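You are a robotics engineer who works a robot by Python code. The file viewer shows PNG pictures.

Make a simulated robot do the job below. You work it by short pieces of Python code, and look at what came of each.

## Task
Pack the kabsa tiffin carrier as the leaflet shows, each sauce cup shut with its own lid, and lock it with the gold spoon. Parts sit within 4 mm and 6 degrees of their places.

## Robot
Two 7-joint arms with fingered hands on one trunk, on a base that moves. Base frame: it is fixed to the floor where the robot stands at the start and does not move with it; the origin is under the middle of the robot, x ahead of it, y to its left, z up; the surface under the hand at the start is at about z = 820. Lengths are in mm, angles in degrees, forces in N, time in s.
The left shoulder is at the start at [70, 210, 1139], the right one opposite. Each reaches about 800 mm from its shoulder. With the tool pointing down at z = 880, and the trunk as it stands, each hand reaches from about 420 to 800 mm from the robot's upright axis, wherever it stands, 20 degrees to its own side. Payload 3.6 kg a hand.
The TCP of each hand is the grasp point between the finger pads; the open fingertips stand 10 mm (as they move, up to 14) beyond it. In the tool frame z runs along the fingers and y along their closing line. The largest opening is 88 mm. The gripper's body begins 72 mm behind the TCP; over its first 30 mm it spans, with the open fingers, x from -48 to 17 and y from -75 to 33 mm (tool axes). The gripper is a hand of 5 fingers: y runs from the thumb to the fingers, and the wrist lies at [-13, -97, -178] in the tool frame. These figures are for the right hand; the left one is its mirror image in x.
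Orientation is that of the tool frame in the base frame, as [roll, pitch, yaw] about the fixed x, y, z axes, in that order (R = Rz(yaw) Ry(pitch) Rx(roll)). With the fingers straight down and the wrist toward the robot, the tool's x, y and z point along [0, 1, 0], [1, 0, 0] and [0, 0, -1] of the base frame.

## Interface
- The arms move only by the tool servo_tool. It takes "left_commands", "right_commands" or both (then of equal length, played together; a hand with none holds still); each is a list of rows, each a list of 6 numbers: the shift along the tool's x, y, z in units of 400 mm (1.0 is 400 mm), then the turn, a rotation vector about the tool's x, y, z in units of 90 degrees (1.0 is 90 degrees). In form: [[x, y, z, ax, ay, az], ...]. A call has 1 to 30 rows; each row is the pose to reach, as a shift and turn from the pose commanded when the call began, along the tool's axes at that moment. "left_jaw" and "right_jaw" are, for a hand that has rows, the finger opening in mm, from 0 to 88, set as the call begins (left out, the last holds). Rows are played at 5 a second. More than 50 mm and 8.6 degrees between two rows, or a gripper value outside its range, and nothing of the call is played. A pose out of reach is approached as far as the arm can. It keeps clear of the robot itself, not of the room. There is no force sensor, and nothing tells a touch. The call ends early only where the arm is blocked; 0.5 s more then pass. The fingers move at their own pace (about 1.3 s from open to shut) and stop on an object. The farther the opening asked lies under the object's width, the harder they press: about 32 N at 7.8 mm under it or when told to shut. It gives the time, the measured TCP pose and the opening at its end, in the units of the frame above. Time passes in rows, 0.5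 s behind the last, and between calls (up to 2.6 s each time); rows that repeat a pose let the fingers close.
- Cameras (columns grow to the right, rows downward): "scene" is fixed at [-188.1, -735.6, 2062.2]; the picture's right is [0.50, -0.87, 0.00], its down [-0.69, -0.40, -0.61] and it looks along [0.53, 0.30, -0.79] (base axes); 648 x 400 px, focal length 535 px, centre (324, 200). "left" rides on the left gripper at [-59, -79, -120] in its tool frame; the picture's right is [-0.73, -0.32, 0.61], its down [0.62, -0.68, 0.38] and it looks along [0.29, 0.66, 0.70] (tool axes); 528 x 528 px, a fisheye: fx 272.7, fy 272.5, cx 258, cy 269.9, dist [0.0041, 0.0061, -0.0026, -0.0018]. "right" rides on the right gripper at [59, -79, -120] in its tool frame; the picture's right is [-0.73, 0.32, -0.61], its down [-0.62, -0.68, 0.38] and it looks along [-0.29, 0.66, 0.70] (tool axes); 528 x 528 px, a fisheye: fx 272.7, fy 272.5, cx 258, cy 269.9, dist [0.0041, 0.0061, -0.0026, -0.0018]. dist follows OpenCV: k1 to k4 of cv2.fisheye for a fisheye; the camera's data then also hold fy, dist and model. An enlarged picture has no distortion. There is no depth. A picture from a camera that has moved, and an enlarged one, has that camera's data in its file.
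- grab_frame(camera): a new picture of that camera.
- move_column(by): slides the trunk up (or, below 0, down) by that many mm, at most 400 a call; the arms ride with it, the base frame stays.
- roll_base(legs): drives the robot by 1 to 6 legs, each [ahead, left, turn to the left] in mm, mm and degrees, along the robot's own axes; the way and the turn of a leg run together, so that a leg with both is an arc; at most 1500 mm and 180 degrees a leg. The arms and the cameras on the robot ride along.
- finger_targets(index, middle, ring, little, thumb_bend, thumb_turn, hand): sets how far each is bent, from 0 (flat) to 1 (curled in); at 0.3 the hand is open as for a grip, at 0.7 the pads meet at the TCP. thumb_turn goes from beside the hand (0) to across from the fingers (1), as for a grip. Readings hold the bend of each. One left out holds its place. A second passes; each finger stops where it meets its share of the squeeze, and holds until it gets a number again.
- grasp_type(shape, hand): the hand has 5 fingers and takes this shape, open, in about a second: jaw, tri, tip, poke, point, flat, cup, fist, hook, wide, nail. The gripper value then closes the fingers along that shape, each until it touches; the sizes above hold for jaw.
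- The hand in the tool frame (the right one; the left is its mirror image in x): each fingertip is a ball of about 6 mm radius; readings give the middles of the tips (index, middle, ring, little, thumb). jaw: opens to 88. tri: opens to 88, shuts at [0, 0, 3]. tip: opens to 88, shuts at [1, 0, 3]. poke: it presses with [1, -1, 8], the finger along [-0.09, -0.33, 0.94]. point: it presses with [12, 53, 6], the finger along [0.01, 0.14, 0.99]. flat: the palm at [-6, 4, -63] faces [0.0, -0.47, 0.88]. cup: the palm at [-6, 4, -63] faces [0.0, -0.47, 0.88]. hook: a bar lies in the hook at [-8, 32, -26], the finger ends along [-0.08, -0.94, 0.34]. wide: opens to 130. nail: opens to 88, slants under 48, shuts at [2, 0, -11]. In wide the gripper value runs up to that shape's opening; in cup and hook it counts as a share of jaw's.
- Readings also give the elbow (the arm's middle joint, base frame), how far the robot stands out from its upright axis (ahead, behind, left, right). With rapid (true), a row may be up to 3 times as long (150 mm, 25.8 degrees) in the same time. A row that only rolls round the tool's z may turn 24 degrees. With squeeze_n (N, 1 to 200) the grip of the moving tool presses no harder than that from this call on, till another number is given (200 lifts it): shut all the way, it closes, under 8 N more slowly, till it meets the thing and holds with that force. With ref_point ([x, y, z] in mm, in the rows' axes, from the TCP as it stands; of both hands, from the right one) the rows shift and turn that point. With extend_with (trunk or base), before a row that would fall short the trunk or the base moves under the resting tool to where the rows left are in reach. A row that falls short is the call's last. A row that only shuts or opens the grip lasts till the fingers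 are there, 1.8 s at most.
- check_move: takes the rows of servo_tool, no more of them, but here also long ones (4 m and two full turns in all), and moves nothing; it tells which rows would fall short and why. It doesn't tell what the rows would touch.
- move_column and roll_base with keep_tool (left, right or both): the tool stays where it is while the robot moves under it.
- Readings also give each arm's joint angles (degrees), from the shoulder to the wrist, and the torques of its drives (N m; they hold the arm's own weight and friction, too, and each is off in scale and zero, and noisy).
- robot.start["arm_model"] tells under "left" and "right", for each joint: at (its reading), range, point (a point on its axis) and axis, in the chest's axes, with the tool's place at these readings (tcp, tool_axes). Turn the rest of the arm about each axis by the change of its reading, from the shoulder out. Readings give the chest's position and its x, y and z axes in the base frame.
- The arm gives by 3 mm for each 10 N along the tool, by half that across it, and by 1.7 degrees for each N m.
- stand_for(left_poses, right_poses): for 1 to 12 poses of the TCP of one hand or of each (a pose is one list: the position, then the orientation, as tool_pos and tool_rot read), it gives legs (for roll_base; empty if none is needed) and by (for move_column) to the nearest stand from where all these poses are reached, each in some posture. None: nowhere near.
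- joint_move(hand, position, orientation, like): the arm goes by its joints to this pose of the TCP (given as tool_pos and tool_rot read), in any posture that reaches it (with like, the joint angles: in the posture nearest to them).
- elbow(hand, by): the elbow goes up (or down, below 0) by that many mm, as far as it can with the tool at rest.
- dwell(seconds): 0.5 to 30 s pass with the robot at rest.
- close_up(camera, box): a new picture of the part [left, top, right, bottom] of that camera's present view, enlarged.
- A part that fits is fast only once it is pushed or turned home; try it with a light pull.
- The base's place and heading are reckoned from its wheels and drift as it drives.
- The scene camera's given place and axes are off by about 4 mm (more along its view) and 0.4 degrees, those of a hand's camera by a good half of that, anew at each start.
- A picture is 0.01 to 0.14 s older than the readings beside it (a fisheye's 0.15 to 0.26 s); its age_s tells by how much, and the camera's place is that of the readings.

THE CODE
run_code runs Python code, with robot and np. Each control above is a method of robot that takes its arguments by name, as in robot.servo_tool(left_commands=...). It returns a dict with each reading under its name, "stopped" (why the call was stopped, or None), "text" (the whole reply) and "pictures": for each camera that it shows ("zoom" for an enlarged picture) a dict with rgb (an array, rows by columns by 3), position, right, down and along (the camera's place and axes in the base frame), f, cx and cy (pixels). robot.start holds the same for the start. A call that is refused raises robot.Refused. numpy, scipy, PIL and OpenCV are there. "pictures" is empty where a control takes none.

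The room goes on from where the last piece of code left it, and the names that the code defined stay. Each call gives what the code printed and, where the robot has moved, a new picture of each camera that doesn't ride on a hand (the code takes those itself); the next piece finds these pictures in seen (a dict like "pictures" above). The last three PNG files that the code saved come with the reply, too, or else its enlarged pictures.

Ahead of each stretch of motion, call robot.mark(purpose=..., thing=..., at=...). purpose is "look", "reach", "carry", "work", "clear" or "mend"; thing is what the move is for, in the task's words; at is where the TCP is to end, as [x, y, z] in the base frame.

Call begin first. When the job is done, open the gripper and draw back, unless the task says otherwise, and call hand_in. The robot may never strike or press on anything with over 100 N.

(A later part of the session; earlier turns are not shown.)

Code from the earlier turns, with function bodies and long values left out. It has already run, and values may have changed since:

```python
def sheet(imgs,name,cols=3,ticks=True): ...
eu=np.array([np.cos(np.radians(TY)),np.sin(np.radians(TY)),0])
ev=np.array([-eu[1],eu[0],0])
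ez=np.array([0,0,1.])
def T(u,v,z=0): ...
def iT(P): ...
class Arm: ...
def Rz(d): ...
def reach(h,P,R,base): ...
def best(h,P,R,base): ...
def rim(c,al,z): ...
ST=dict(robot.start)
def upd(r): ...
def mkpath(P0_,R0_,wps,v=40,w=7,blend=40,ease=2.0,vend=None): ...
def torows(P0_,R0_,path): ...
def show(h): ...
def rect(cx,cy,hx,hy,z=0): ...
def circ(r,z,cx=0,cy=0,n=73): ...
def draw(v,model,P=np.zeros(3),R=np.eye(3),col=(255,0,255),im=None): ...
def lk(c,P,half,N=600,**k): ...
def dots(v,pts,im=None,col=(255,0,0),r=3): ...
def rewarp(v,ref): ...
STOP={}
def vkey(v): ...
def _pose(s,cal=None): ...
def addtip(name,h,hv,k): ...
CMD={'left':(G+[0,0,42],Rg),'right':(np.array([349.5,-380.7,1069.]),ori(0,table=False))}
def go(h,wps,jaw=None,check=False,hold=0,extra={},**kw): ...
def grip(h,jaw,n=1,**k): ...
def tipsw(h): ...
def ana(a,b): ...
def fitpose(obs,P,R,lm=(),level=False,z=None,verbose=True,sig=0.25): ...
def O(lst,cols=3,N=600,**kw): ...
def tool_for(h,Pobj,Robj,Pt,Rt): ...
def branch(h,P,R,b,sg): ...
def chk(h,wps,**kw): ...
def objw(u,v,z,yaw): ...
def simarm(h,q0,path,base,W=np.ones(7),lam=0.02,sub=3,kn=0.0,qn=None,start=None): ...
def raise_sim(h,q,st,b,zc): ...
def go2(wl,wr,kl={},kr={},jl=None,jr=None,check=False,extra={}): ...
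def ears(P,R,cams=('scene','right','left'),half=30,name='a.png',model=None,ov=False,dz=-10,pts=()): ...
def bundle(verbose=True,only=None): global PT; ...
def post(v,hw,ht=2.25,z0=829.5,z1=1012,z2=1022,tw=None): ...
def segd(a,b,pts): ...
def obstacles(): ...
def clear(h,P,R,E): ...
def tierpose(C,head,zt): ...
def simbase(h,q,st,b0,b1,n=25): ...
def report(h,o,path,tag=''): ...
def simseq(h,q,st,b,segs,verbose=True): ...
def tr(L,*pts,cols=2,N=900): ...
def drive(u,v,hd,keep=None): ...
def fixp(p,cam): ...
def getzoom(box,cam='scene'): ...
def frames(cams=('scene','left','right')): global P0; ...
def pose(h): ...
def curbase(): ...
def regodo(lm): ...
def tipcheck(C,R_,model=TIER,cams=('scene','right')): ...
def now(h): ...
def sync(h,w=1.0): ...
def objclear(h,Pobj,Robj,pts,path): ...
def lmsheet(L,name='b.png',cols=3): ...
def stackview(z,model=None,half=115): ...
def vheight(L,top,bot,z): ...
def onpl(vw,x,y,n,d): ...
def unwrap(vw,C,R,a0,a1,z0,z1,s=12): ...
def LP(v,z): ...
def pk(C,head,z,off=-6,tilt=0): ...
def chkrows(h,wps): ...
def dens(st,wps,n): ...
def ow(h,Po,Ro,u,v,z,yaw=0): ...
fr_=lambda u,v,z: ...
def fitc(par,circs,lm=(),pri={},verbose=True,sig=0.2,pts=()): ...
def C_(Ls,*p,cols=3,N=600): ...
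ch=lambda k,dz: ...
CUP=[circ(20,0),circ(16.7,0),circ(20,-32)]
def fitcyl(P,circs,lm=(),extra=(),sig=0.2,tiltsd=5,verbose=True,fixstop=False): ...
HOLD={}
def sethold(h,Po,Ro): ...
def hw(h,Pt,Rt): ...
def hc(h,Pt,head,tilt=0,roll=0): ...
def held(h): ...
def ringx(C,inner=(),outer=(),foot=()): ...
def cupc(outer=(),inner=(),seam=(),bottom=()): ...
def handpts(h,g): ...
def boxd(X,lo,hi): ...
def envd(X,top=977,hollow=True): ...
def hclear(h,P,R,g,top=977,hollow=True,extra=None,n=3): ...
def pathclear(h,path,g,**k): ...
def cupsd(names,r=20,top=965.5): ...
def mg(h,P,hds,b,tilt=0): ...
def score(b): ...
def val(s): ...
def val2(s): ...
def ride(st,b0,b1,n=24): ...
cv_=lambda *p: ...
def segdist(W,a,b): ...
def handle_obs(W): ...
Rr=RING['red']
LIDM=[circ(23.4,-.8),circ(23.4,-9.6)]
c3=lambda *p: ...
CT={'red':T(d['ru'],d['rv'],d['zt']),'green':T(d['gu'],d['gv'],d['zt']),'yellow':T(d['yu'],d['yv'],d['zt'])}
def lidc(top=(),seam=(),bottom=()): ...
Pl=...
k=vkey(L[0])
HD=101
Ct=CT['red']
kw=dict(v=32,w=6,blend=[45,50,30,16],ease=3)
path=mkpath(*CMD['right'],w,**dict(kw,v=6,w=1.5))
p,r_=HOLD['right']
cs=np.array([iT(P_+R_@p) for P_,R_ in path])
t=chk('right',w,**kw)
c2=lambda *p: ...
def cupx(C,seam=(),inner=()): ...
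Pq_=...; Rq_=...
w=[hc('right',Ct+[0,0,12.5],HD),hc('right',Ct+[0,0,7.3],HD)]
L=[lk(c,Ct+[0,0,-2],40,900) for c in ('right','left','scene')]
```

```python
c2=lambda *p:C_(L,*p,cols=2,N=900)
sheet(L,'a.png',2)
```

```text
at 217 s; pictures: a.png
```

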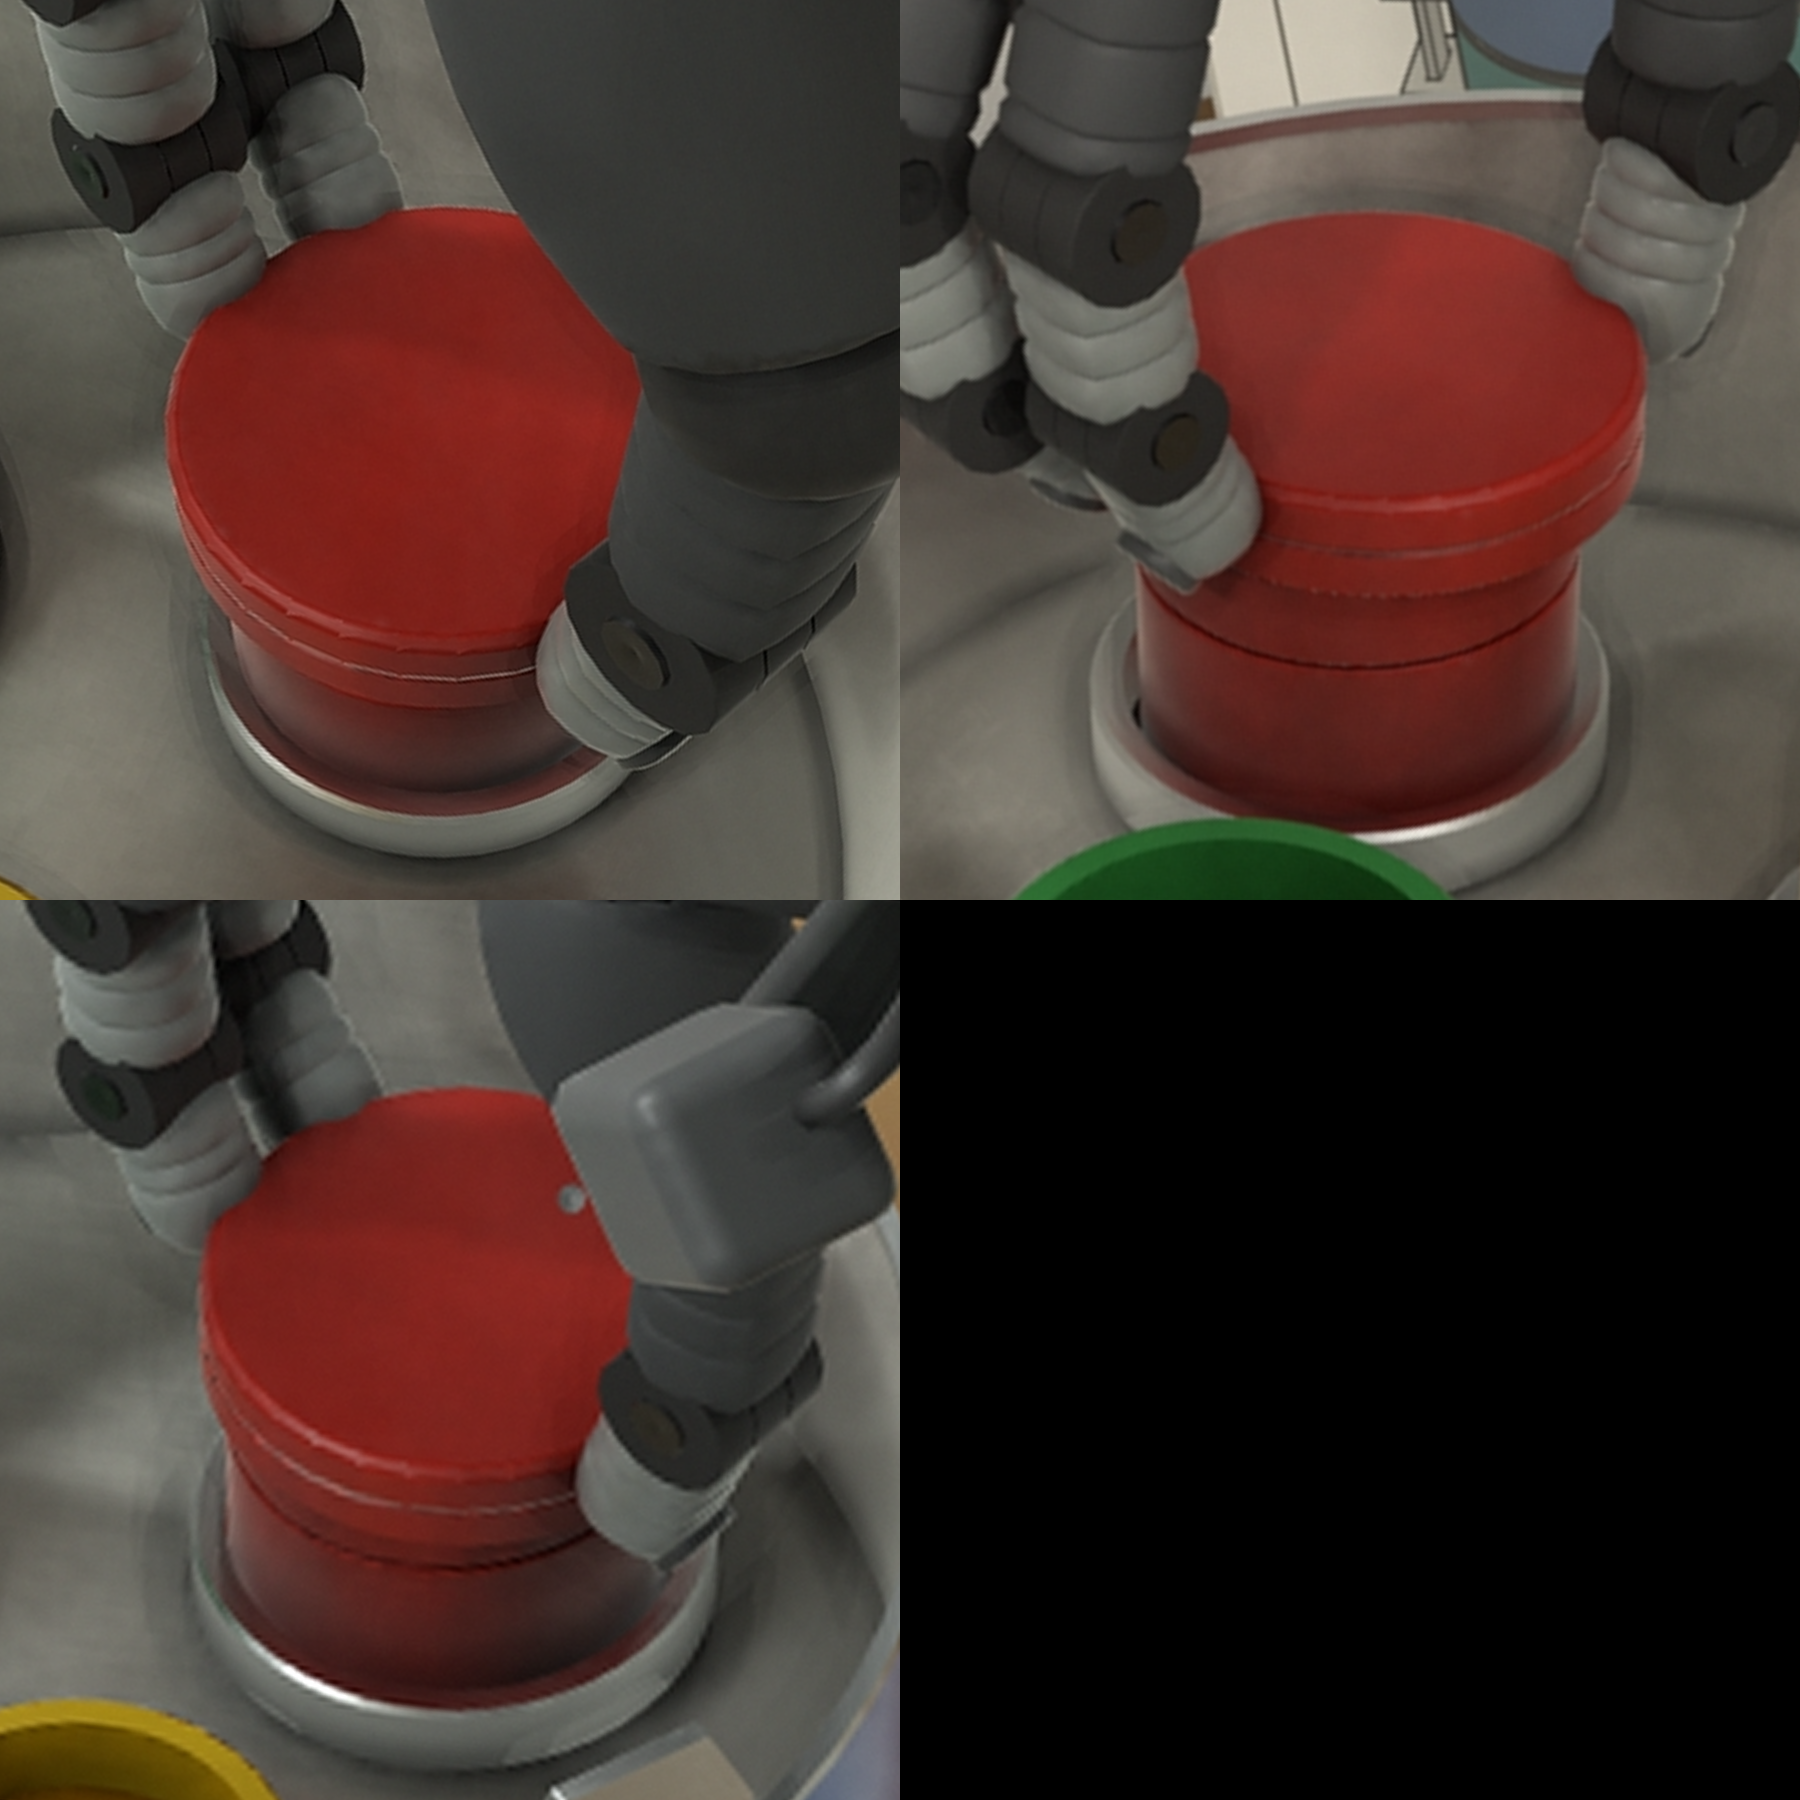

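```python
Pq_,Rq_=fitcyl(held('right')[0],lidc(c2((450,207),(270,258),(166,430),(1378,212),(1500,231),(1646,370),(1250,229),(465,1087),(280,1143),(201,1290)),
 c2((450,678),(300,641),(530,669),(200,555),(1378,555),(1500,538),(1610,478),(1270,542),(455,1512),(320,1480),(570,1498)),c2((450,708),(320,680),(535,698),(1378,598),(1500,580),(1610,521),(1260,582),(455,1547),(330,1519),(570,1530))),
 extra=cupx(Ct,c2((1355,668),(1230,645),(1480,640),(1560,585),(1150,590),(450,1568),(330,1541),(570,1543)))+ringx(Rr,(),c2((208,660),(1090,700),(1608,690),(191,1545),(719,1545)),c2((440,857),(455,1770))),tiltsd=3)
print('mouth',iT(Pq_-9.6*Rq_[:,2]),'cup',iT(Ct)); sethold('right',Pq_,Rq_)
```

```text
top [ 37.9  -0.3 975. ] tilt about u,v [ 0.1 -0.4] sd [0.14, 0.11, 0.16, 0.31, 0.3] 
 res [-0.1, -0.0, 0.2, 0.1, -0.1, 0.1, 0.2, 0.0, 0.0, -0.1, -0.0, -0.2, 0.0, 0.1, 0.0, -0.0, -0.0, 0.1, -0.0, -0.1, 0.2, 0.0, -0.1, 0.1, -0.0, -0.1, 0.1, 0.1, 0.0, -0.1, -0.0, 0.2, 0.1, -0.3, -0.1, 0.1, -0.1, -0.2, -0.1, -0.1, -0.1, 0.3, -0.2, 0.6, 0.1, -0.0] [('left', [-0.77, -0.77, 0.53, 0.02, -0.1, 0.03]), ('right', [1.61, 0.3, 0.33, 0.01, 0.08, -0.01])]
mouth [ 37.9  -0.3 965.4] cup [ 37.8   2.1 964.9]
in tool [ 0.1 -1.2 -3.3] axis [ 0.1  0.  -1. ]
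at 217 s; pictures: none, as the robot has not moved
```

```python
P,R=CMD['right']
r=go('right',[(P+1.8*ev+0.3*ez,R)],v=1,ease=0.5)
frames(); now('right')
L=[lk(c,Ct+[0,0,-2],40,900) for c in ('right','left','scene')]
sheet(L,'a.png',2)
```

```text
right T [ 35.9   3.2 973.1] rot [178.0, -2.8, 172.5] gap 36.5 q [69.1, 7.4, -61.4, 45.5, 86.0, -64.5, -44.6] t 217.9 stopped None
  meas-cmd [-1.6  0.3  1. ] [-0.0, -0.26, 0.09]
now [ 35.8   3.9 972.4] now-cmd [-1.7  1.1  0.3] [0.02, -0.21, 0.07]
at 218 s; pictures: scene, a.png
```

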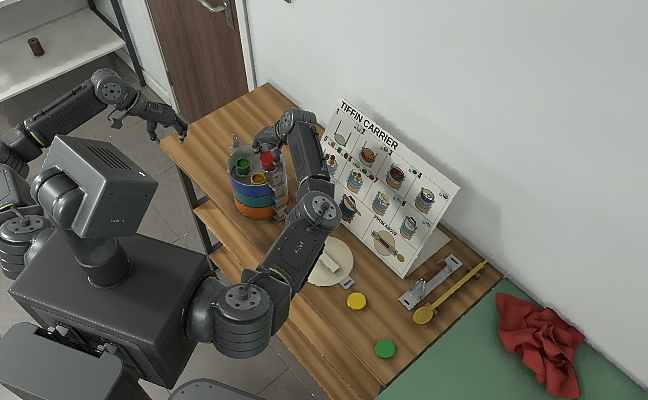

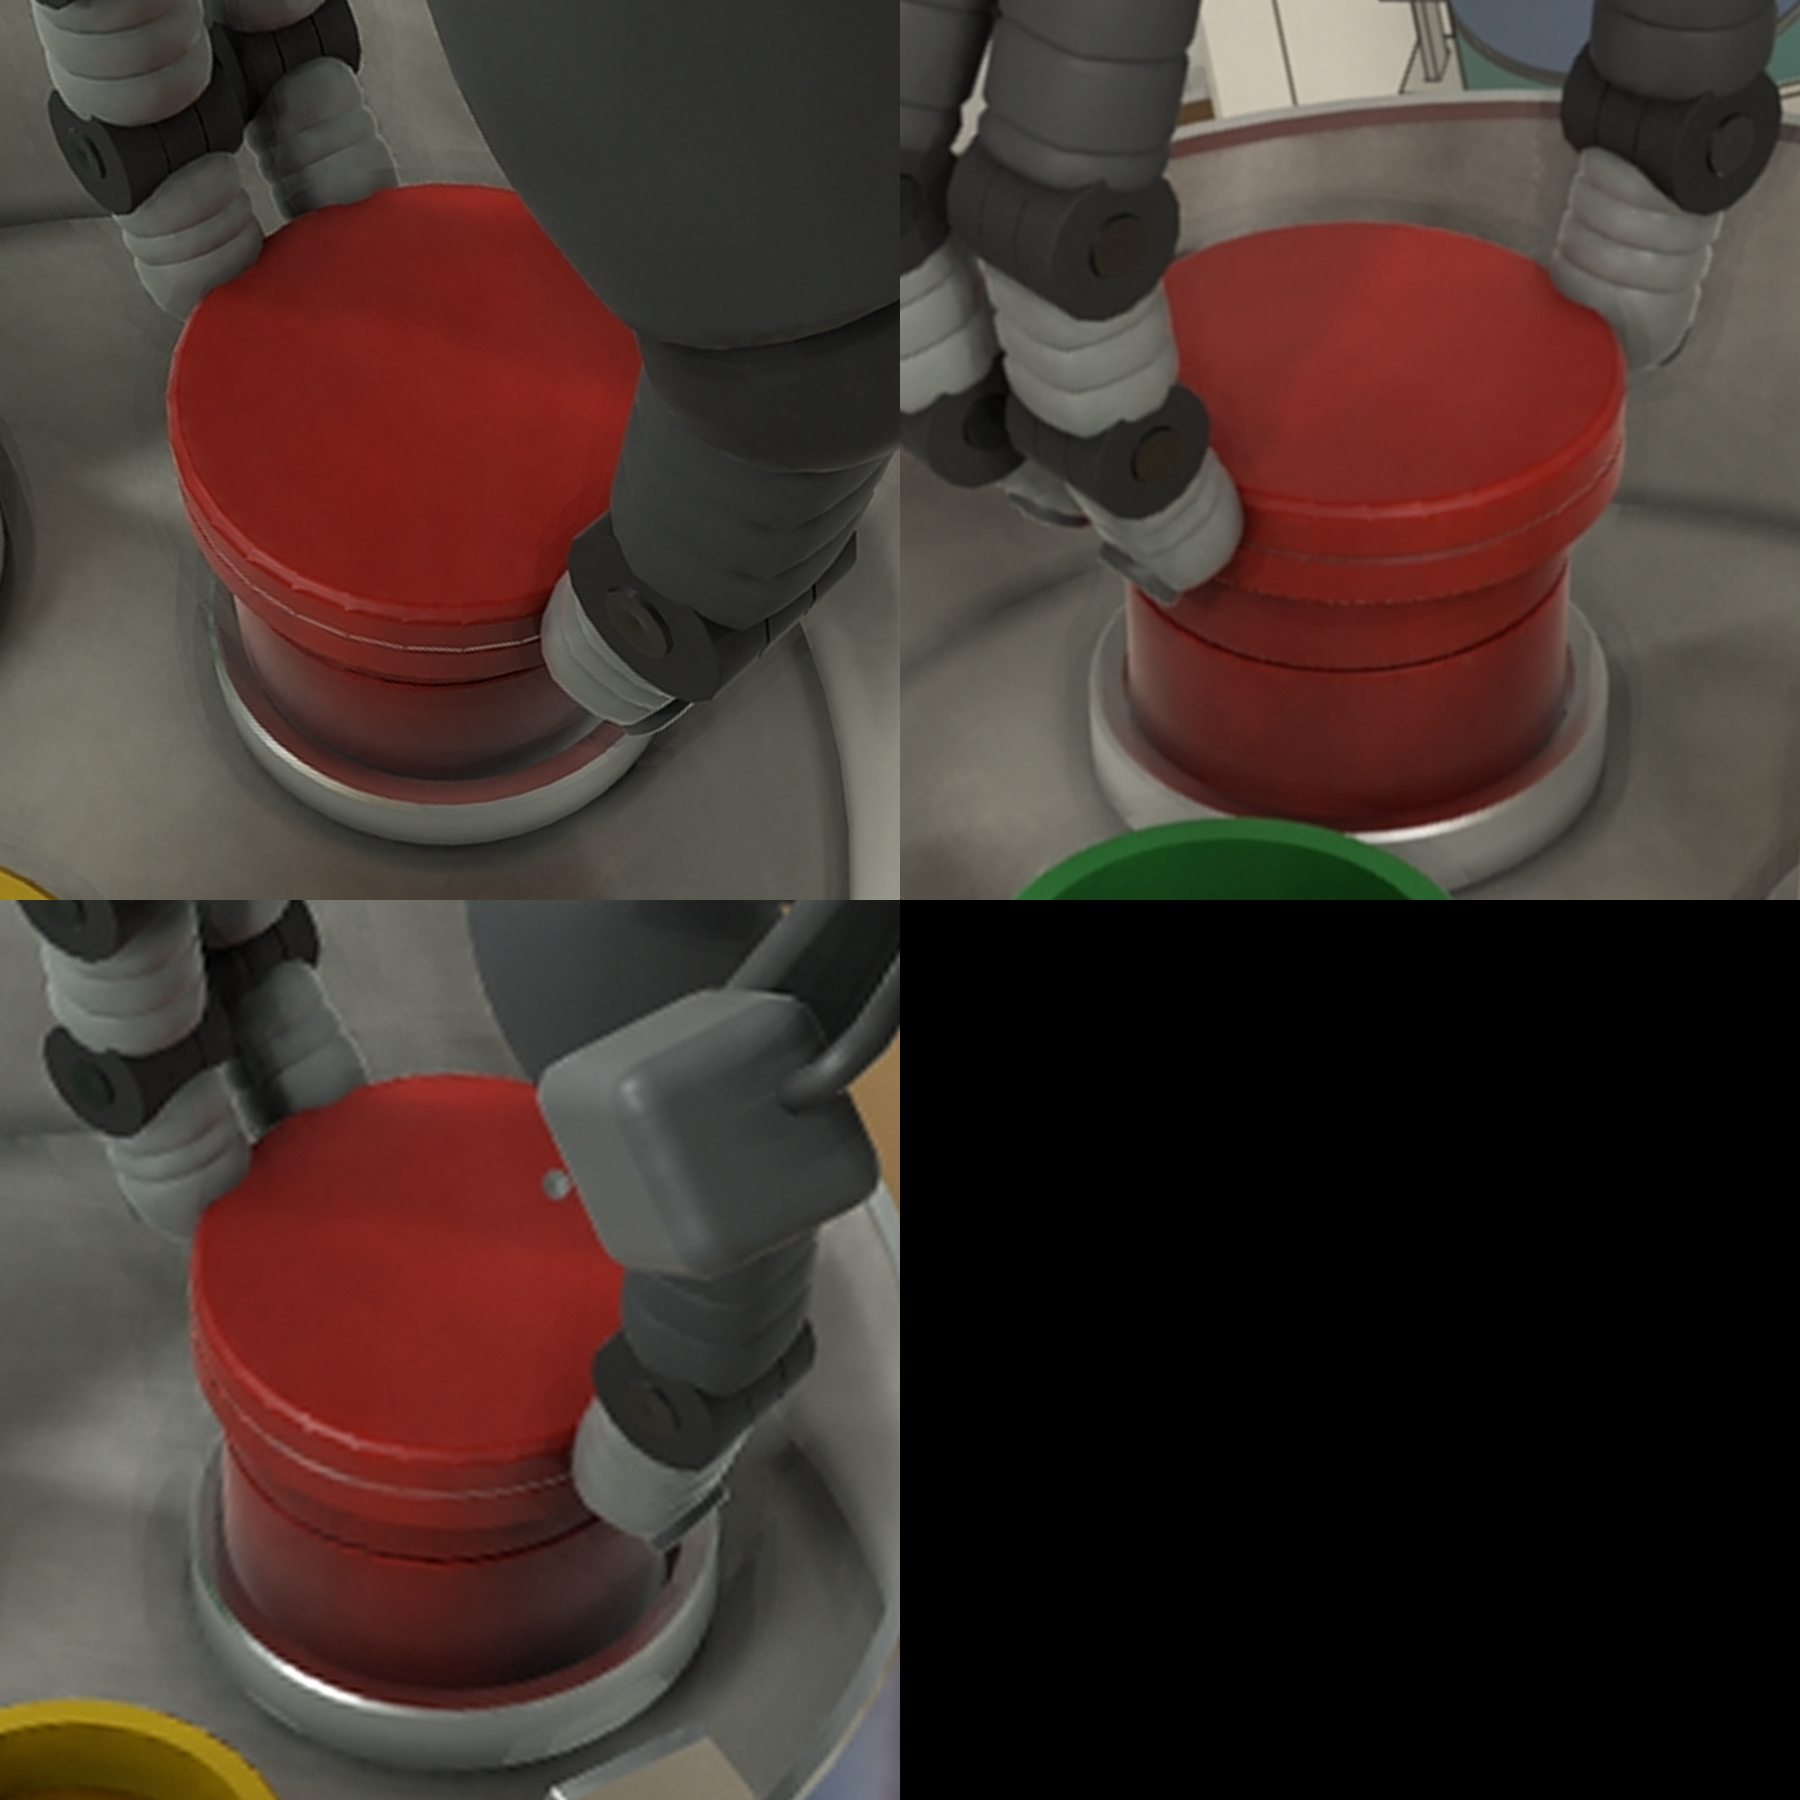

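```python
P,R=CMD['right']
r=go('right',[(P+1.1*ev,R)],v=1,ease=0.5)
frames(); now('right')
L=[lk(c,Ct+[0,0,-2],40,900) for c in ('left','scene')]
sheet(L,'a.png',2)
```

```text
right T [ 36.3   3.6 973. ] rot [178.0, -2.8, 172.6] gap 36.6 q [69.2, 7.1, -61.4, 44.9, 86.1, -64.5, -45.0] t 218.7 stopped None
  meas-cmd [-1.2 -0.3  0.9] [-0.0, -0.26, 0.19]
now [ 35.7   4.1 972.8] now-cmd [-1.8  0.2  0.7] [0.05, -0.15, 0.26]
at 219 s; pictures: scene, a.png
```

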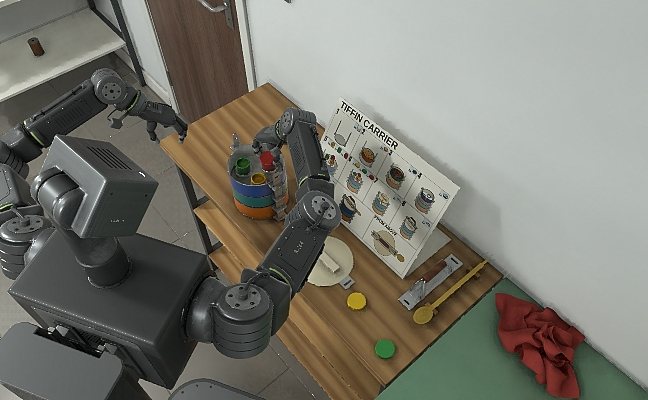

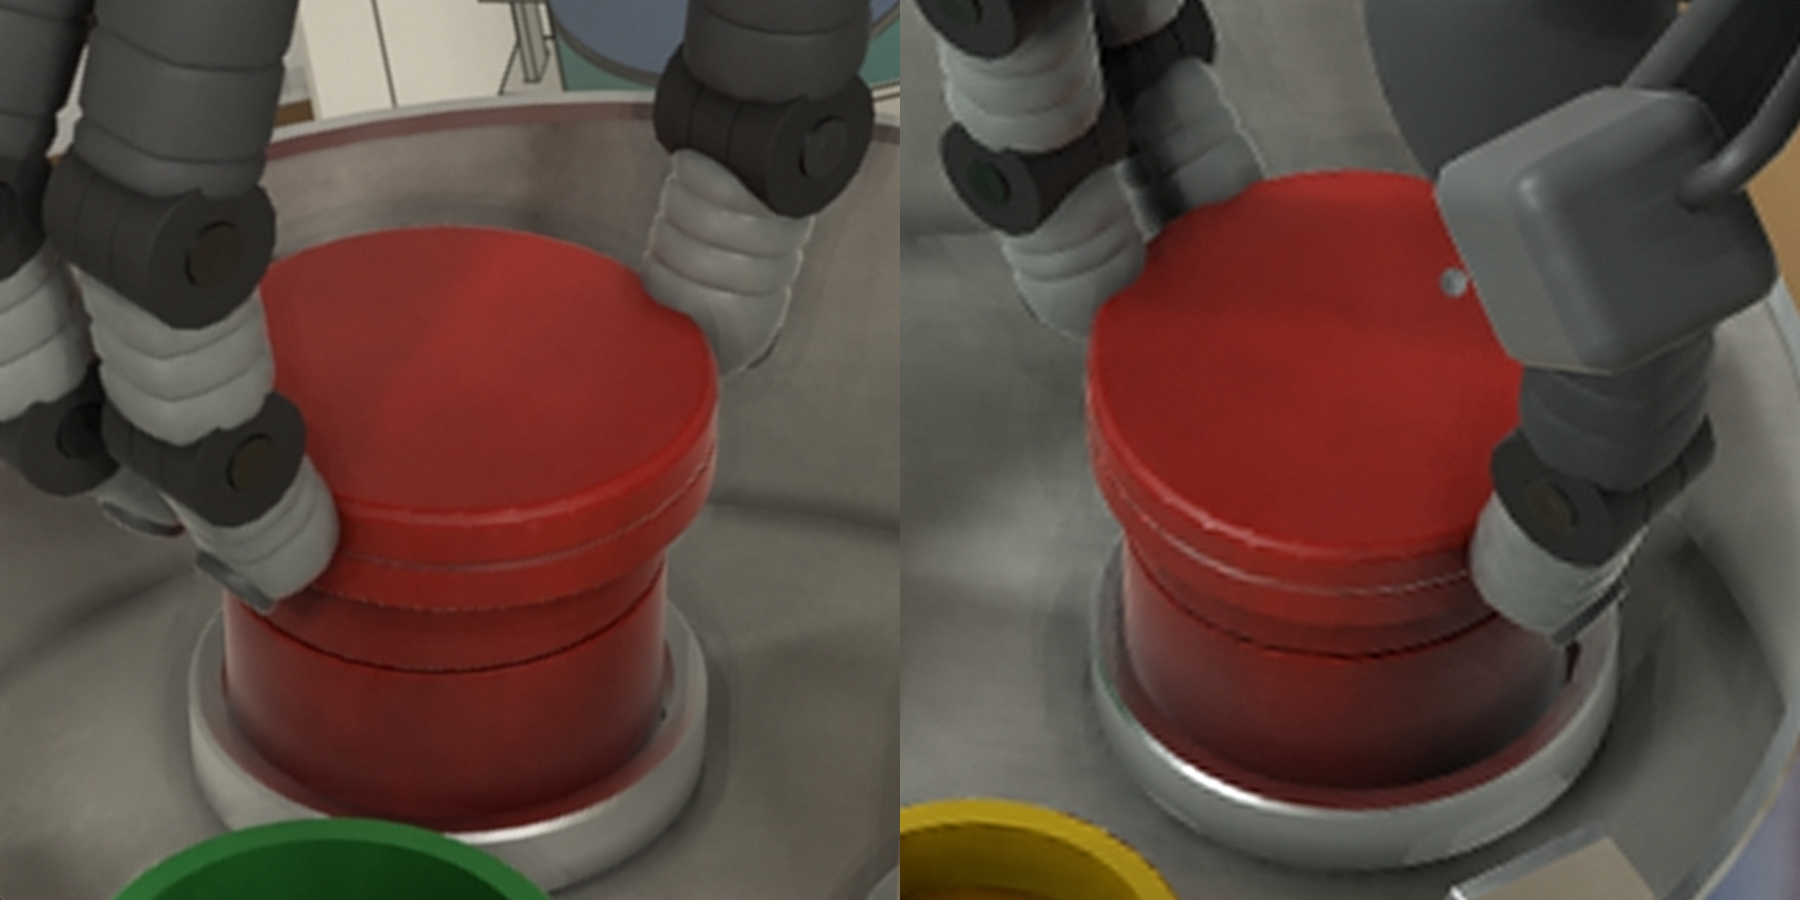

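```python
P,R=CMD['right']
robot.mark(purpose='work',thing='red lid',at=(P-6*ez).tolist())
r=go('right',[(P+0.8*ev,R),(P+0.6*ev-4*ez,R)],v=1.2,ease=0.5,blend=0.2)
print(ST['right_fingertips'],ST['right_joint torques'])
frames(); now('right')
L=[lk(c,Ct+[0,0,-2],40,900) for c in ('left','scene')]
sheet(L,'a.png',2)
```

```text
right T [ 36.    6.1 971.4] rot [177.7, -2.8, 172.6] gap 36.6 q [69.1, 6.8, -61.2, 44.2, 86.1, -64.3, -45.6] t 219.7 stopped None
  meas-cmd [-1.5  1.5  3.3] [0.29, -0.2, 0.18]
[[6.8, 23.1, 4.1], [-8.0, 24.1, 3.6], [-20.2, -3.7, -54.5], [-31.0, -3.8, -59.0], [-0.2, -28.7, 1.8]] [11.2, -0.23, 1.9, 1.22, -0.35, -0.12, -0.09]
now [ 36.2   5.4 973.1] now-cmd [-1.3  0.8  5. ] [0.34, -0.22, 0.18]
at 220 s; pictures: scene, a.png
```

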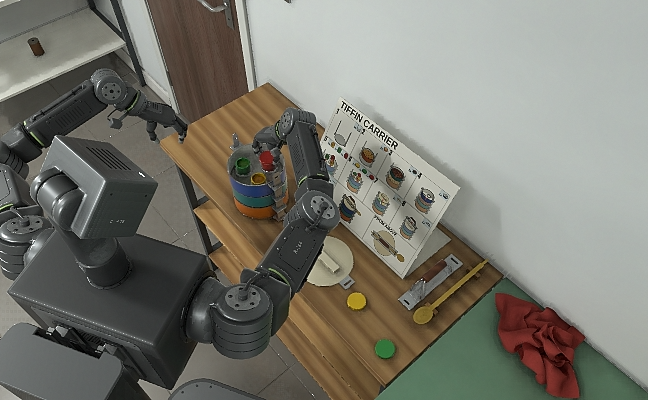

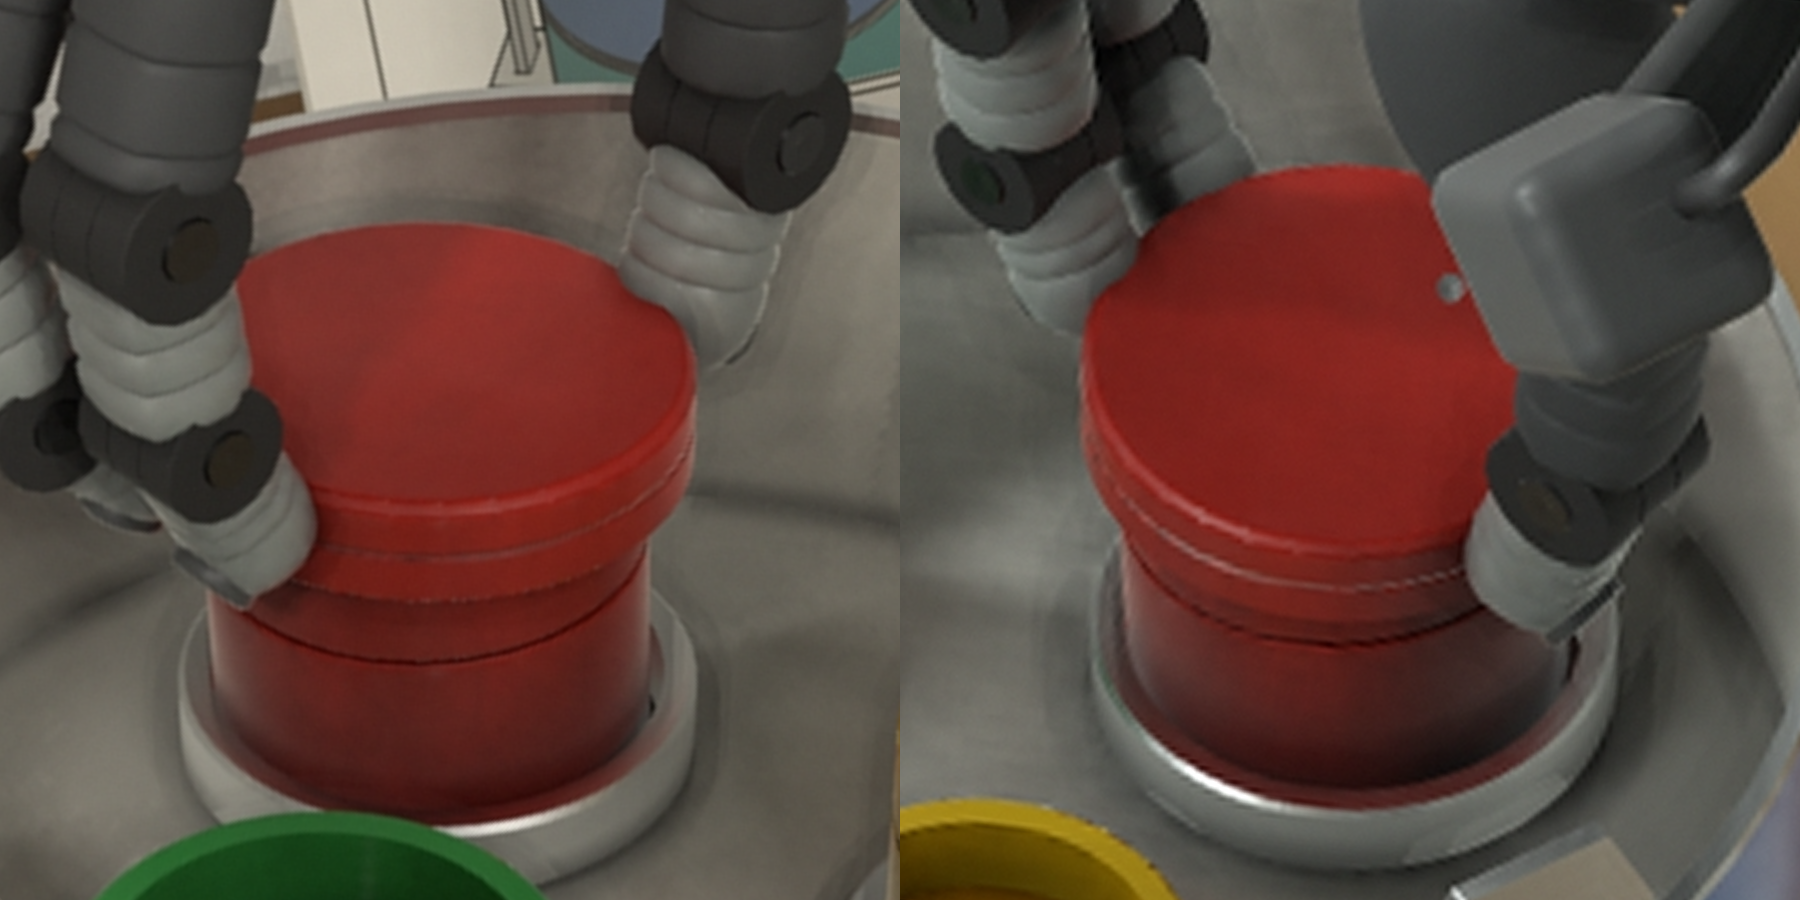

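```python
P,R=CMD['right']
r=go('right',[(P-0.7*ev-0.2*eu-4.5*ez,R)],v=1.5,ease=0.5,jaw=0,extra=dict(squeeze_n=28))
print(ST['right_fingertips'],ST['right_joint torques'])
frames(); now('right')
L=[lk(c,Ct+[0,0,-2],40,900) for c in ('left','scene')]
sheet(L,'a.png',2)
```

```text
right T [ 36.2   5.7 966.1] rot [177.7, -2.8, 172.6] gap 31.4 q [68.8, 6.6, -61.1, 43.7, 86.1, -64.0, -46.1] t 220.7 stopped None
  meas-cmd [-1.1  1.9  2.5] [0.29, -0.2, 0.18]
[[8.8, 21.6, 3.7], [-6.8, 24.0, 3.5], [-20.2, -3.7, -54.5], [-31.0, -3.8, -59.0], [-0.9, -27.8, 2.3]] [11.19, -0.89, 1.0, 1.23, -0.48, -0.07, -0.09]
now [ 36.9   5.  967.3] now-cmd [-0.4  1.2  3.8] [0.32, -0.15, 0.14]
at 221 s; pictures: scene, a.png
```

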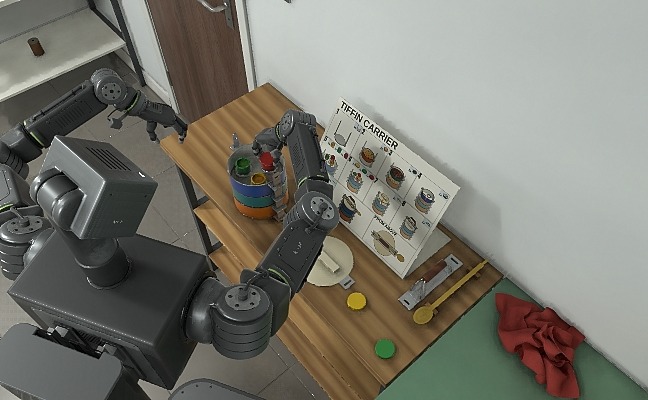

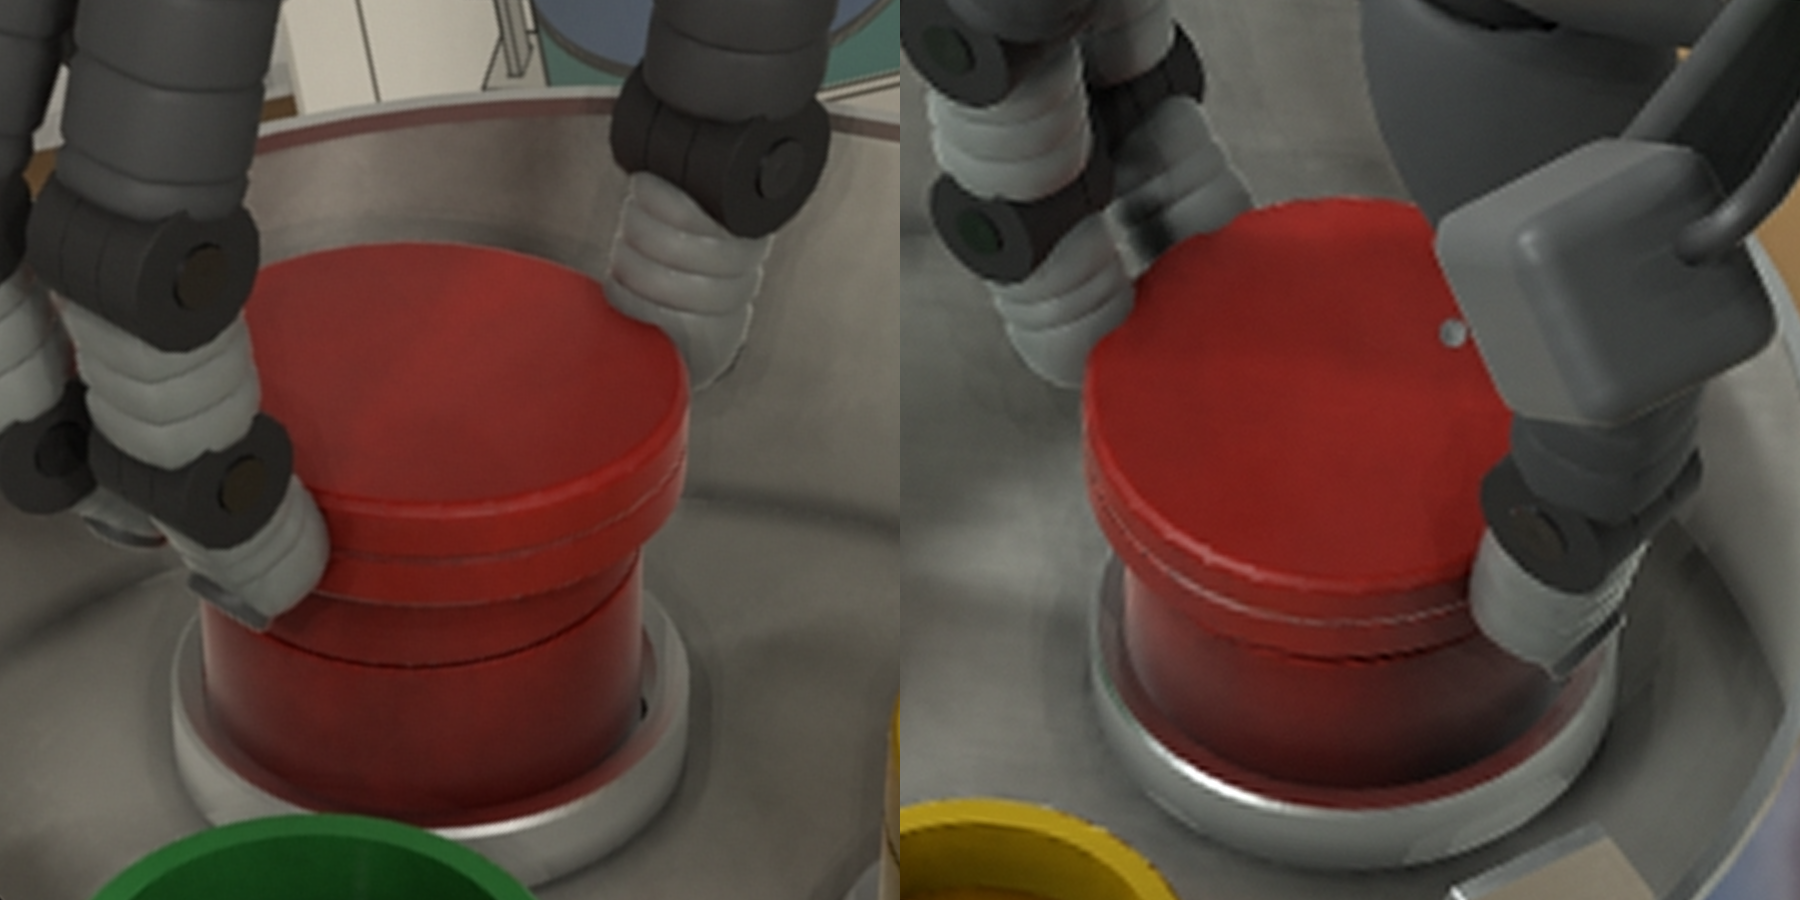

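```python
L=[lk(c,Ct+[0,0,-2],32,900) for c in ('right','left','scene')]
sheet(L,'a.png',2)
```

```text
at 221 s; pictures: a.png
```

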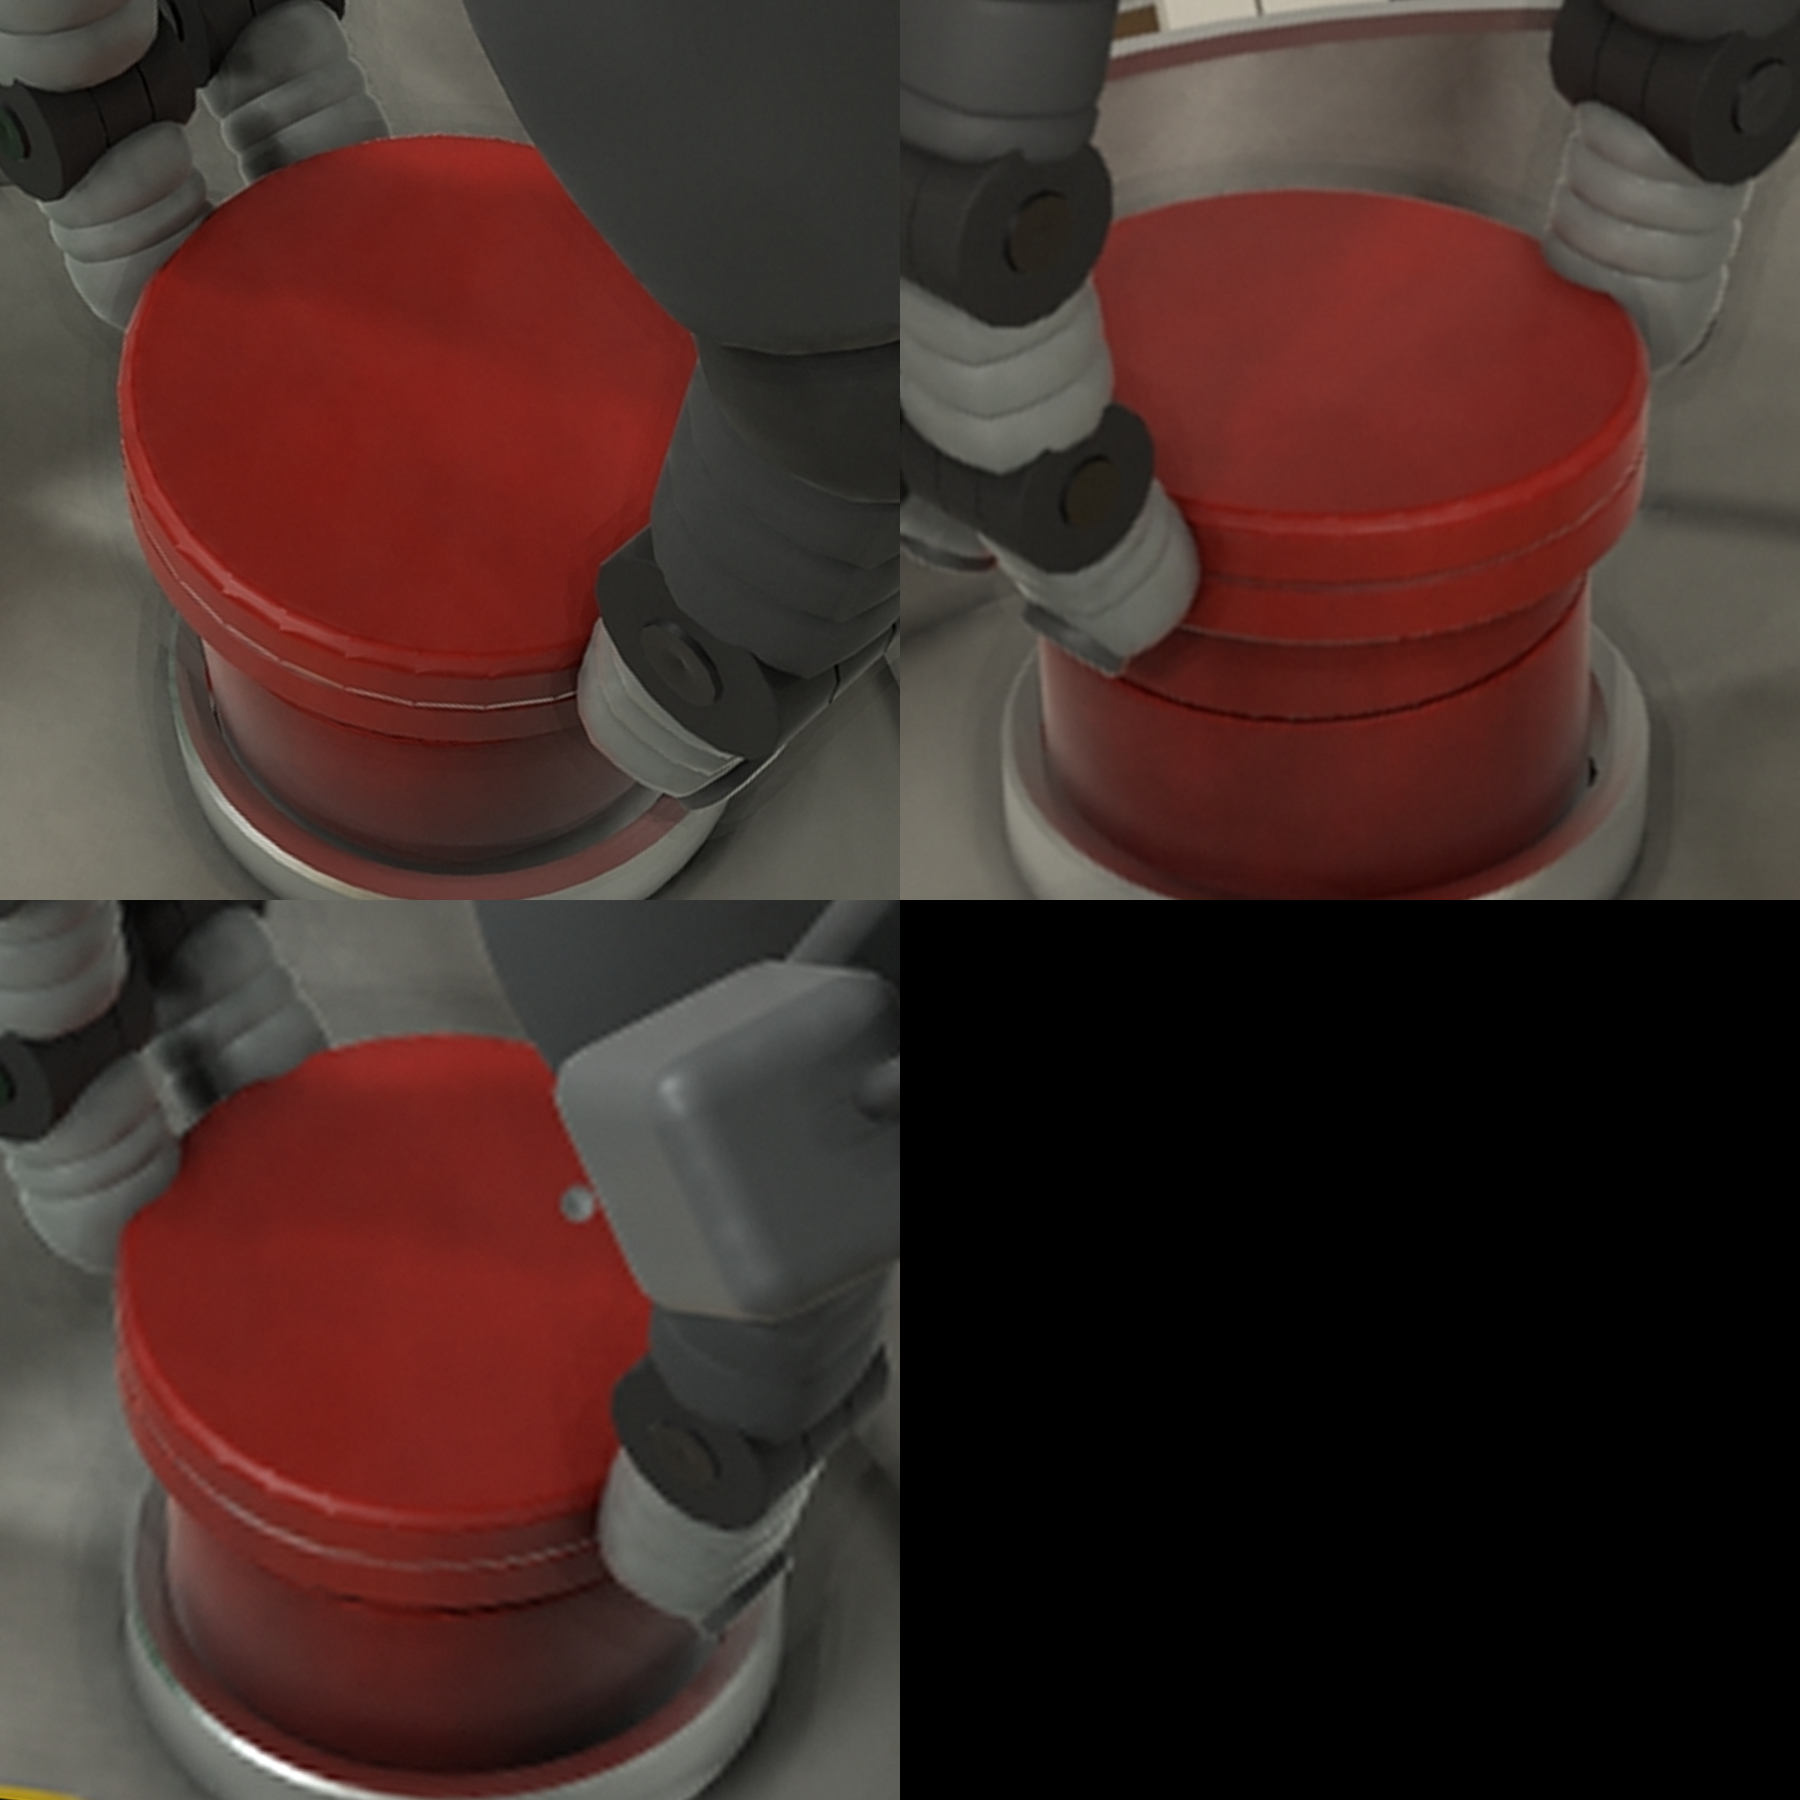

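```python
c2=lambda *p:C_(L,*p,cols=2,N=900)
rx=ringx(Rr,c2((470,875),(330,846),(610,848)),c2((170,690),(1003,770),(1649,770),(126,1610),(784,1610)),())
Pq_,Rq_=fitcyl(Ct+[0,0,8],lidc(c2((450,135),(260,178),(119,390),(1315,190),(1470,213),(1648,385),(1160,208),(450,1033),(230,1095),(115,1300)),
 c2((470,707),(290,668),(570,695),(170,560),(1320,587),(1480,563),(1600,495),(1210,577),(445,1567),(280,1531),(590,1543)),c2((470,741),(300,706),(575,730),(1320,642),(1480,617),(1600,553),(1190,627),(445,1608),(290,1575))),
 extra=rx,tiltsd=5)
print('mouth',iT(Pq_-9.6*Rq_[:,2]))
Pc,Rc=fitcyl(Ct,[(20,-8.8,c2((1315,719),(1170,697),(1470,688),(1570,615),(445,1611),(560,1592),(330,1590))),(20,-20,c2((1041,680),(1590,660),(167,1530)))],extra=rx,tiltsd=1.5)
```

```text
top [ 38.4   3.4 970.4] tilt about u,v [1.7 2.9] sd [0.16, 0.15, 0.23, 0.31, 0.28] 
 res [-0.1, 0.1, 0.1, 0.0, -0.2, 0.2, 0.1, -0.0, -0.7, 0.4, -0.3, 0.0, -0.4, -0.3, 0.0, -0.1, -0.4, -0.0, 0.5, 0.6, 0.3, -0.5, -0.2, -0.4, -0.1, -0.2, -0.2, -0.3, 0.4, 0.3, 0.5, 0.8, 0.8, -0.0, 0.9, 1.2, 0.1, 0.7] [('left', [1.67, -0.38, 3.15, 0.05, 0.01, 0.04]), ('right', [-1.05, -0.15, 3.63, 0.17, 0.22, -0.04])]
mouth [ 37.9   3.7 960.8]
top [ 38.6   3.6 964.6] tilt about u,v [-0.3  0.9] sd [0.28, 0.2, 0.37, 0.49, 0.81] 
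 res [0.0, 0.0, -0.1, -0.1, 0.1, -0.0, 0.0, 0.0, 0.1, 0.0, -0.3, 0.1, 0.3, 0.0, 0.2, 0.3, 0.1, 0.7] [('left', [-0.08, -1.13, 0.58, 0.1, -0.03, 0.01]), ('right', [0.89, -1.52, 1.07, 0.07, 0.04, -0.01])]
at 221 s; pictures: none, as the robot has not moved
```

```python
upd(robot.dwell(seconds=0.5)); show('right'); frames(); now('right')
L=[lk(c,Ct+[0,0,-2],40,900) for c in ('left','scene')]
sheet(L,'a.png',2)
```

```text
right T [ 36.1   5.5 966.1] rot [178.0, -2.8, 172.6] gap 31.4 q [68.9, 6.5, -61.3, 43.6, 86.0, -64.1, -46.0] t 221.2 stopped None
now [ 35.4   5.8 966.4] now-cmd [-1.9  1.9  2.8] [0.02, -0.36, 0.14]
at 221 s; pictures: scene, a.png
```

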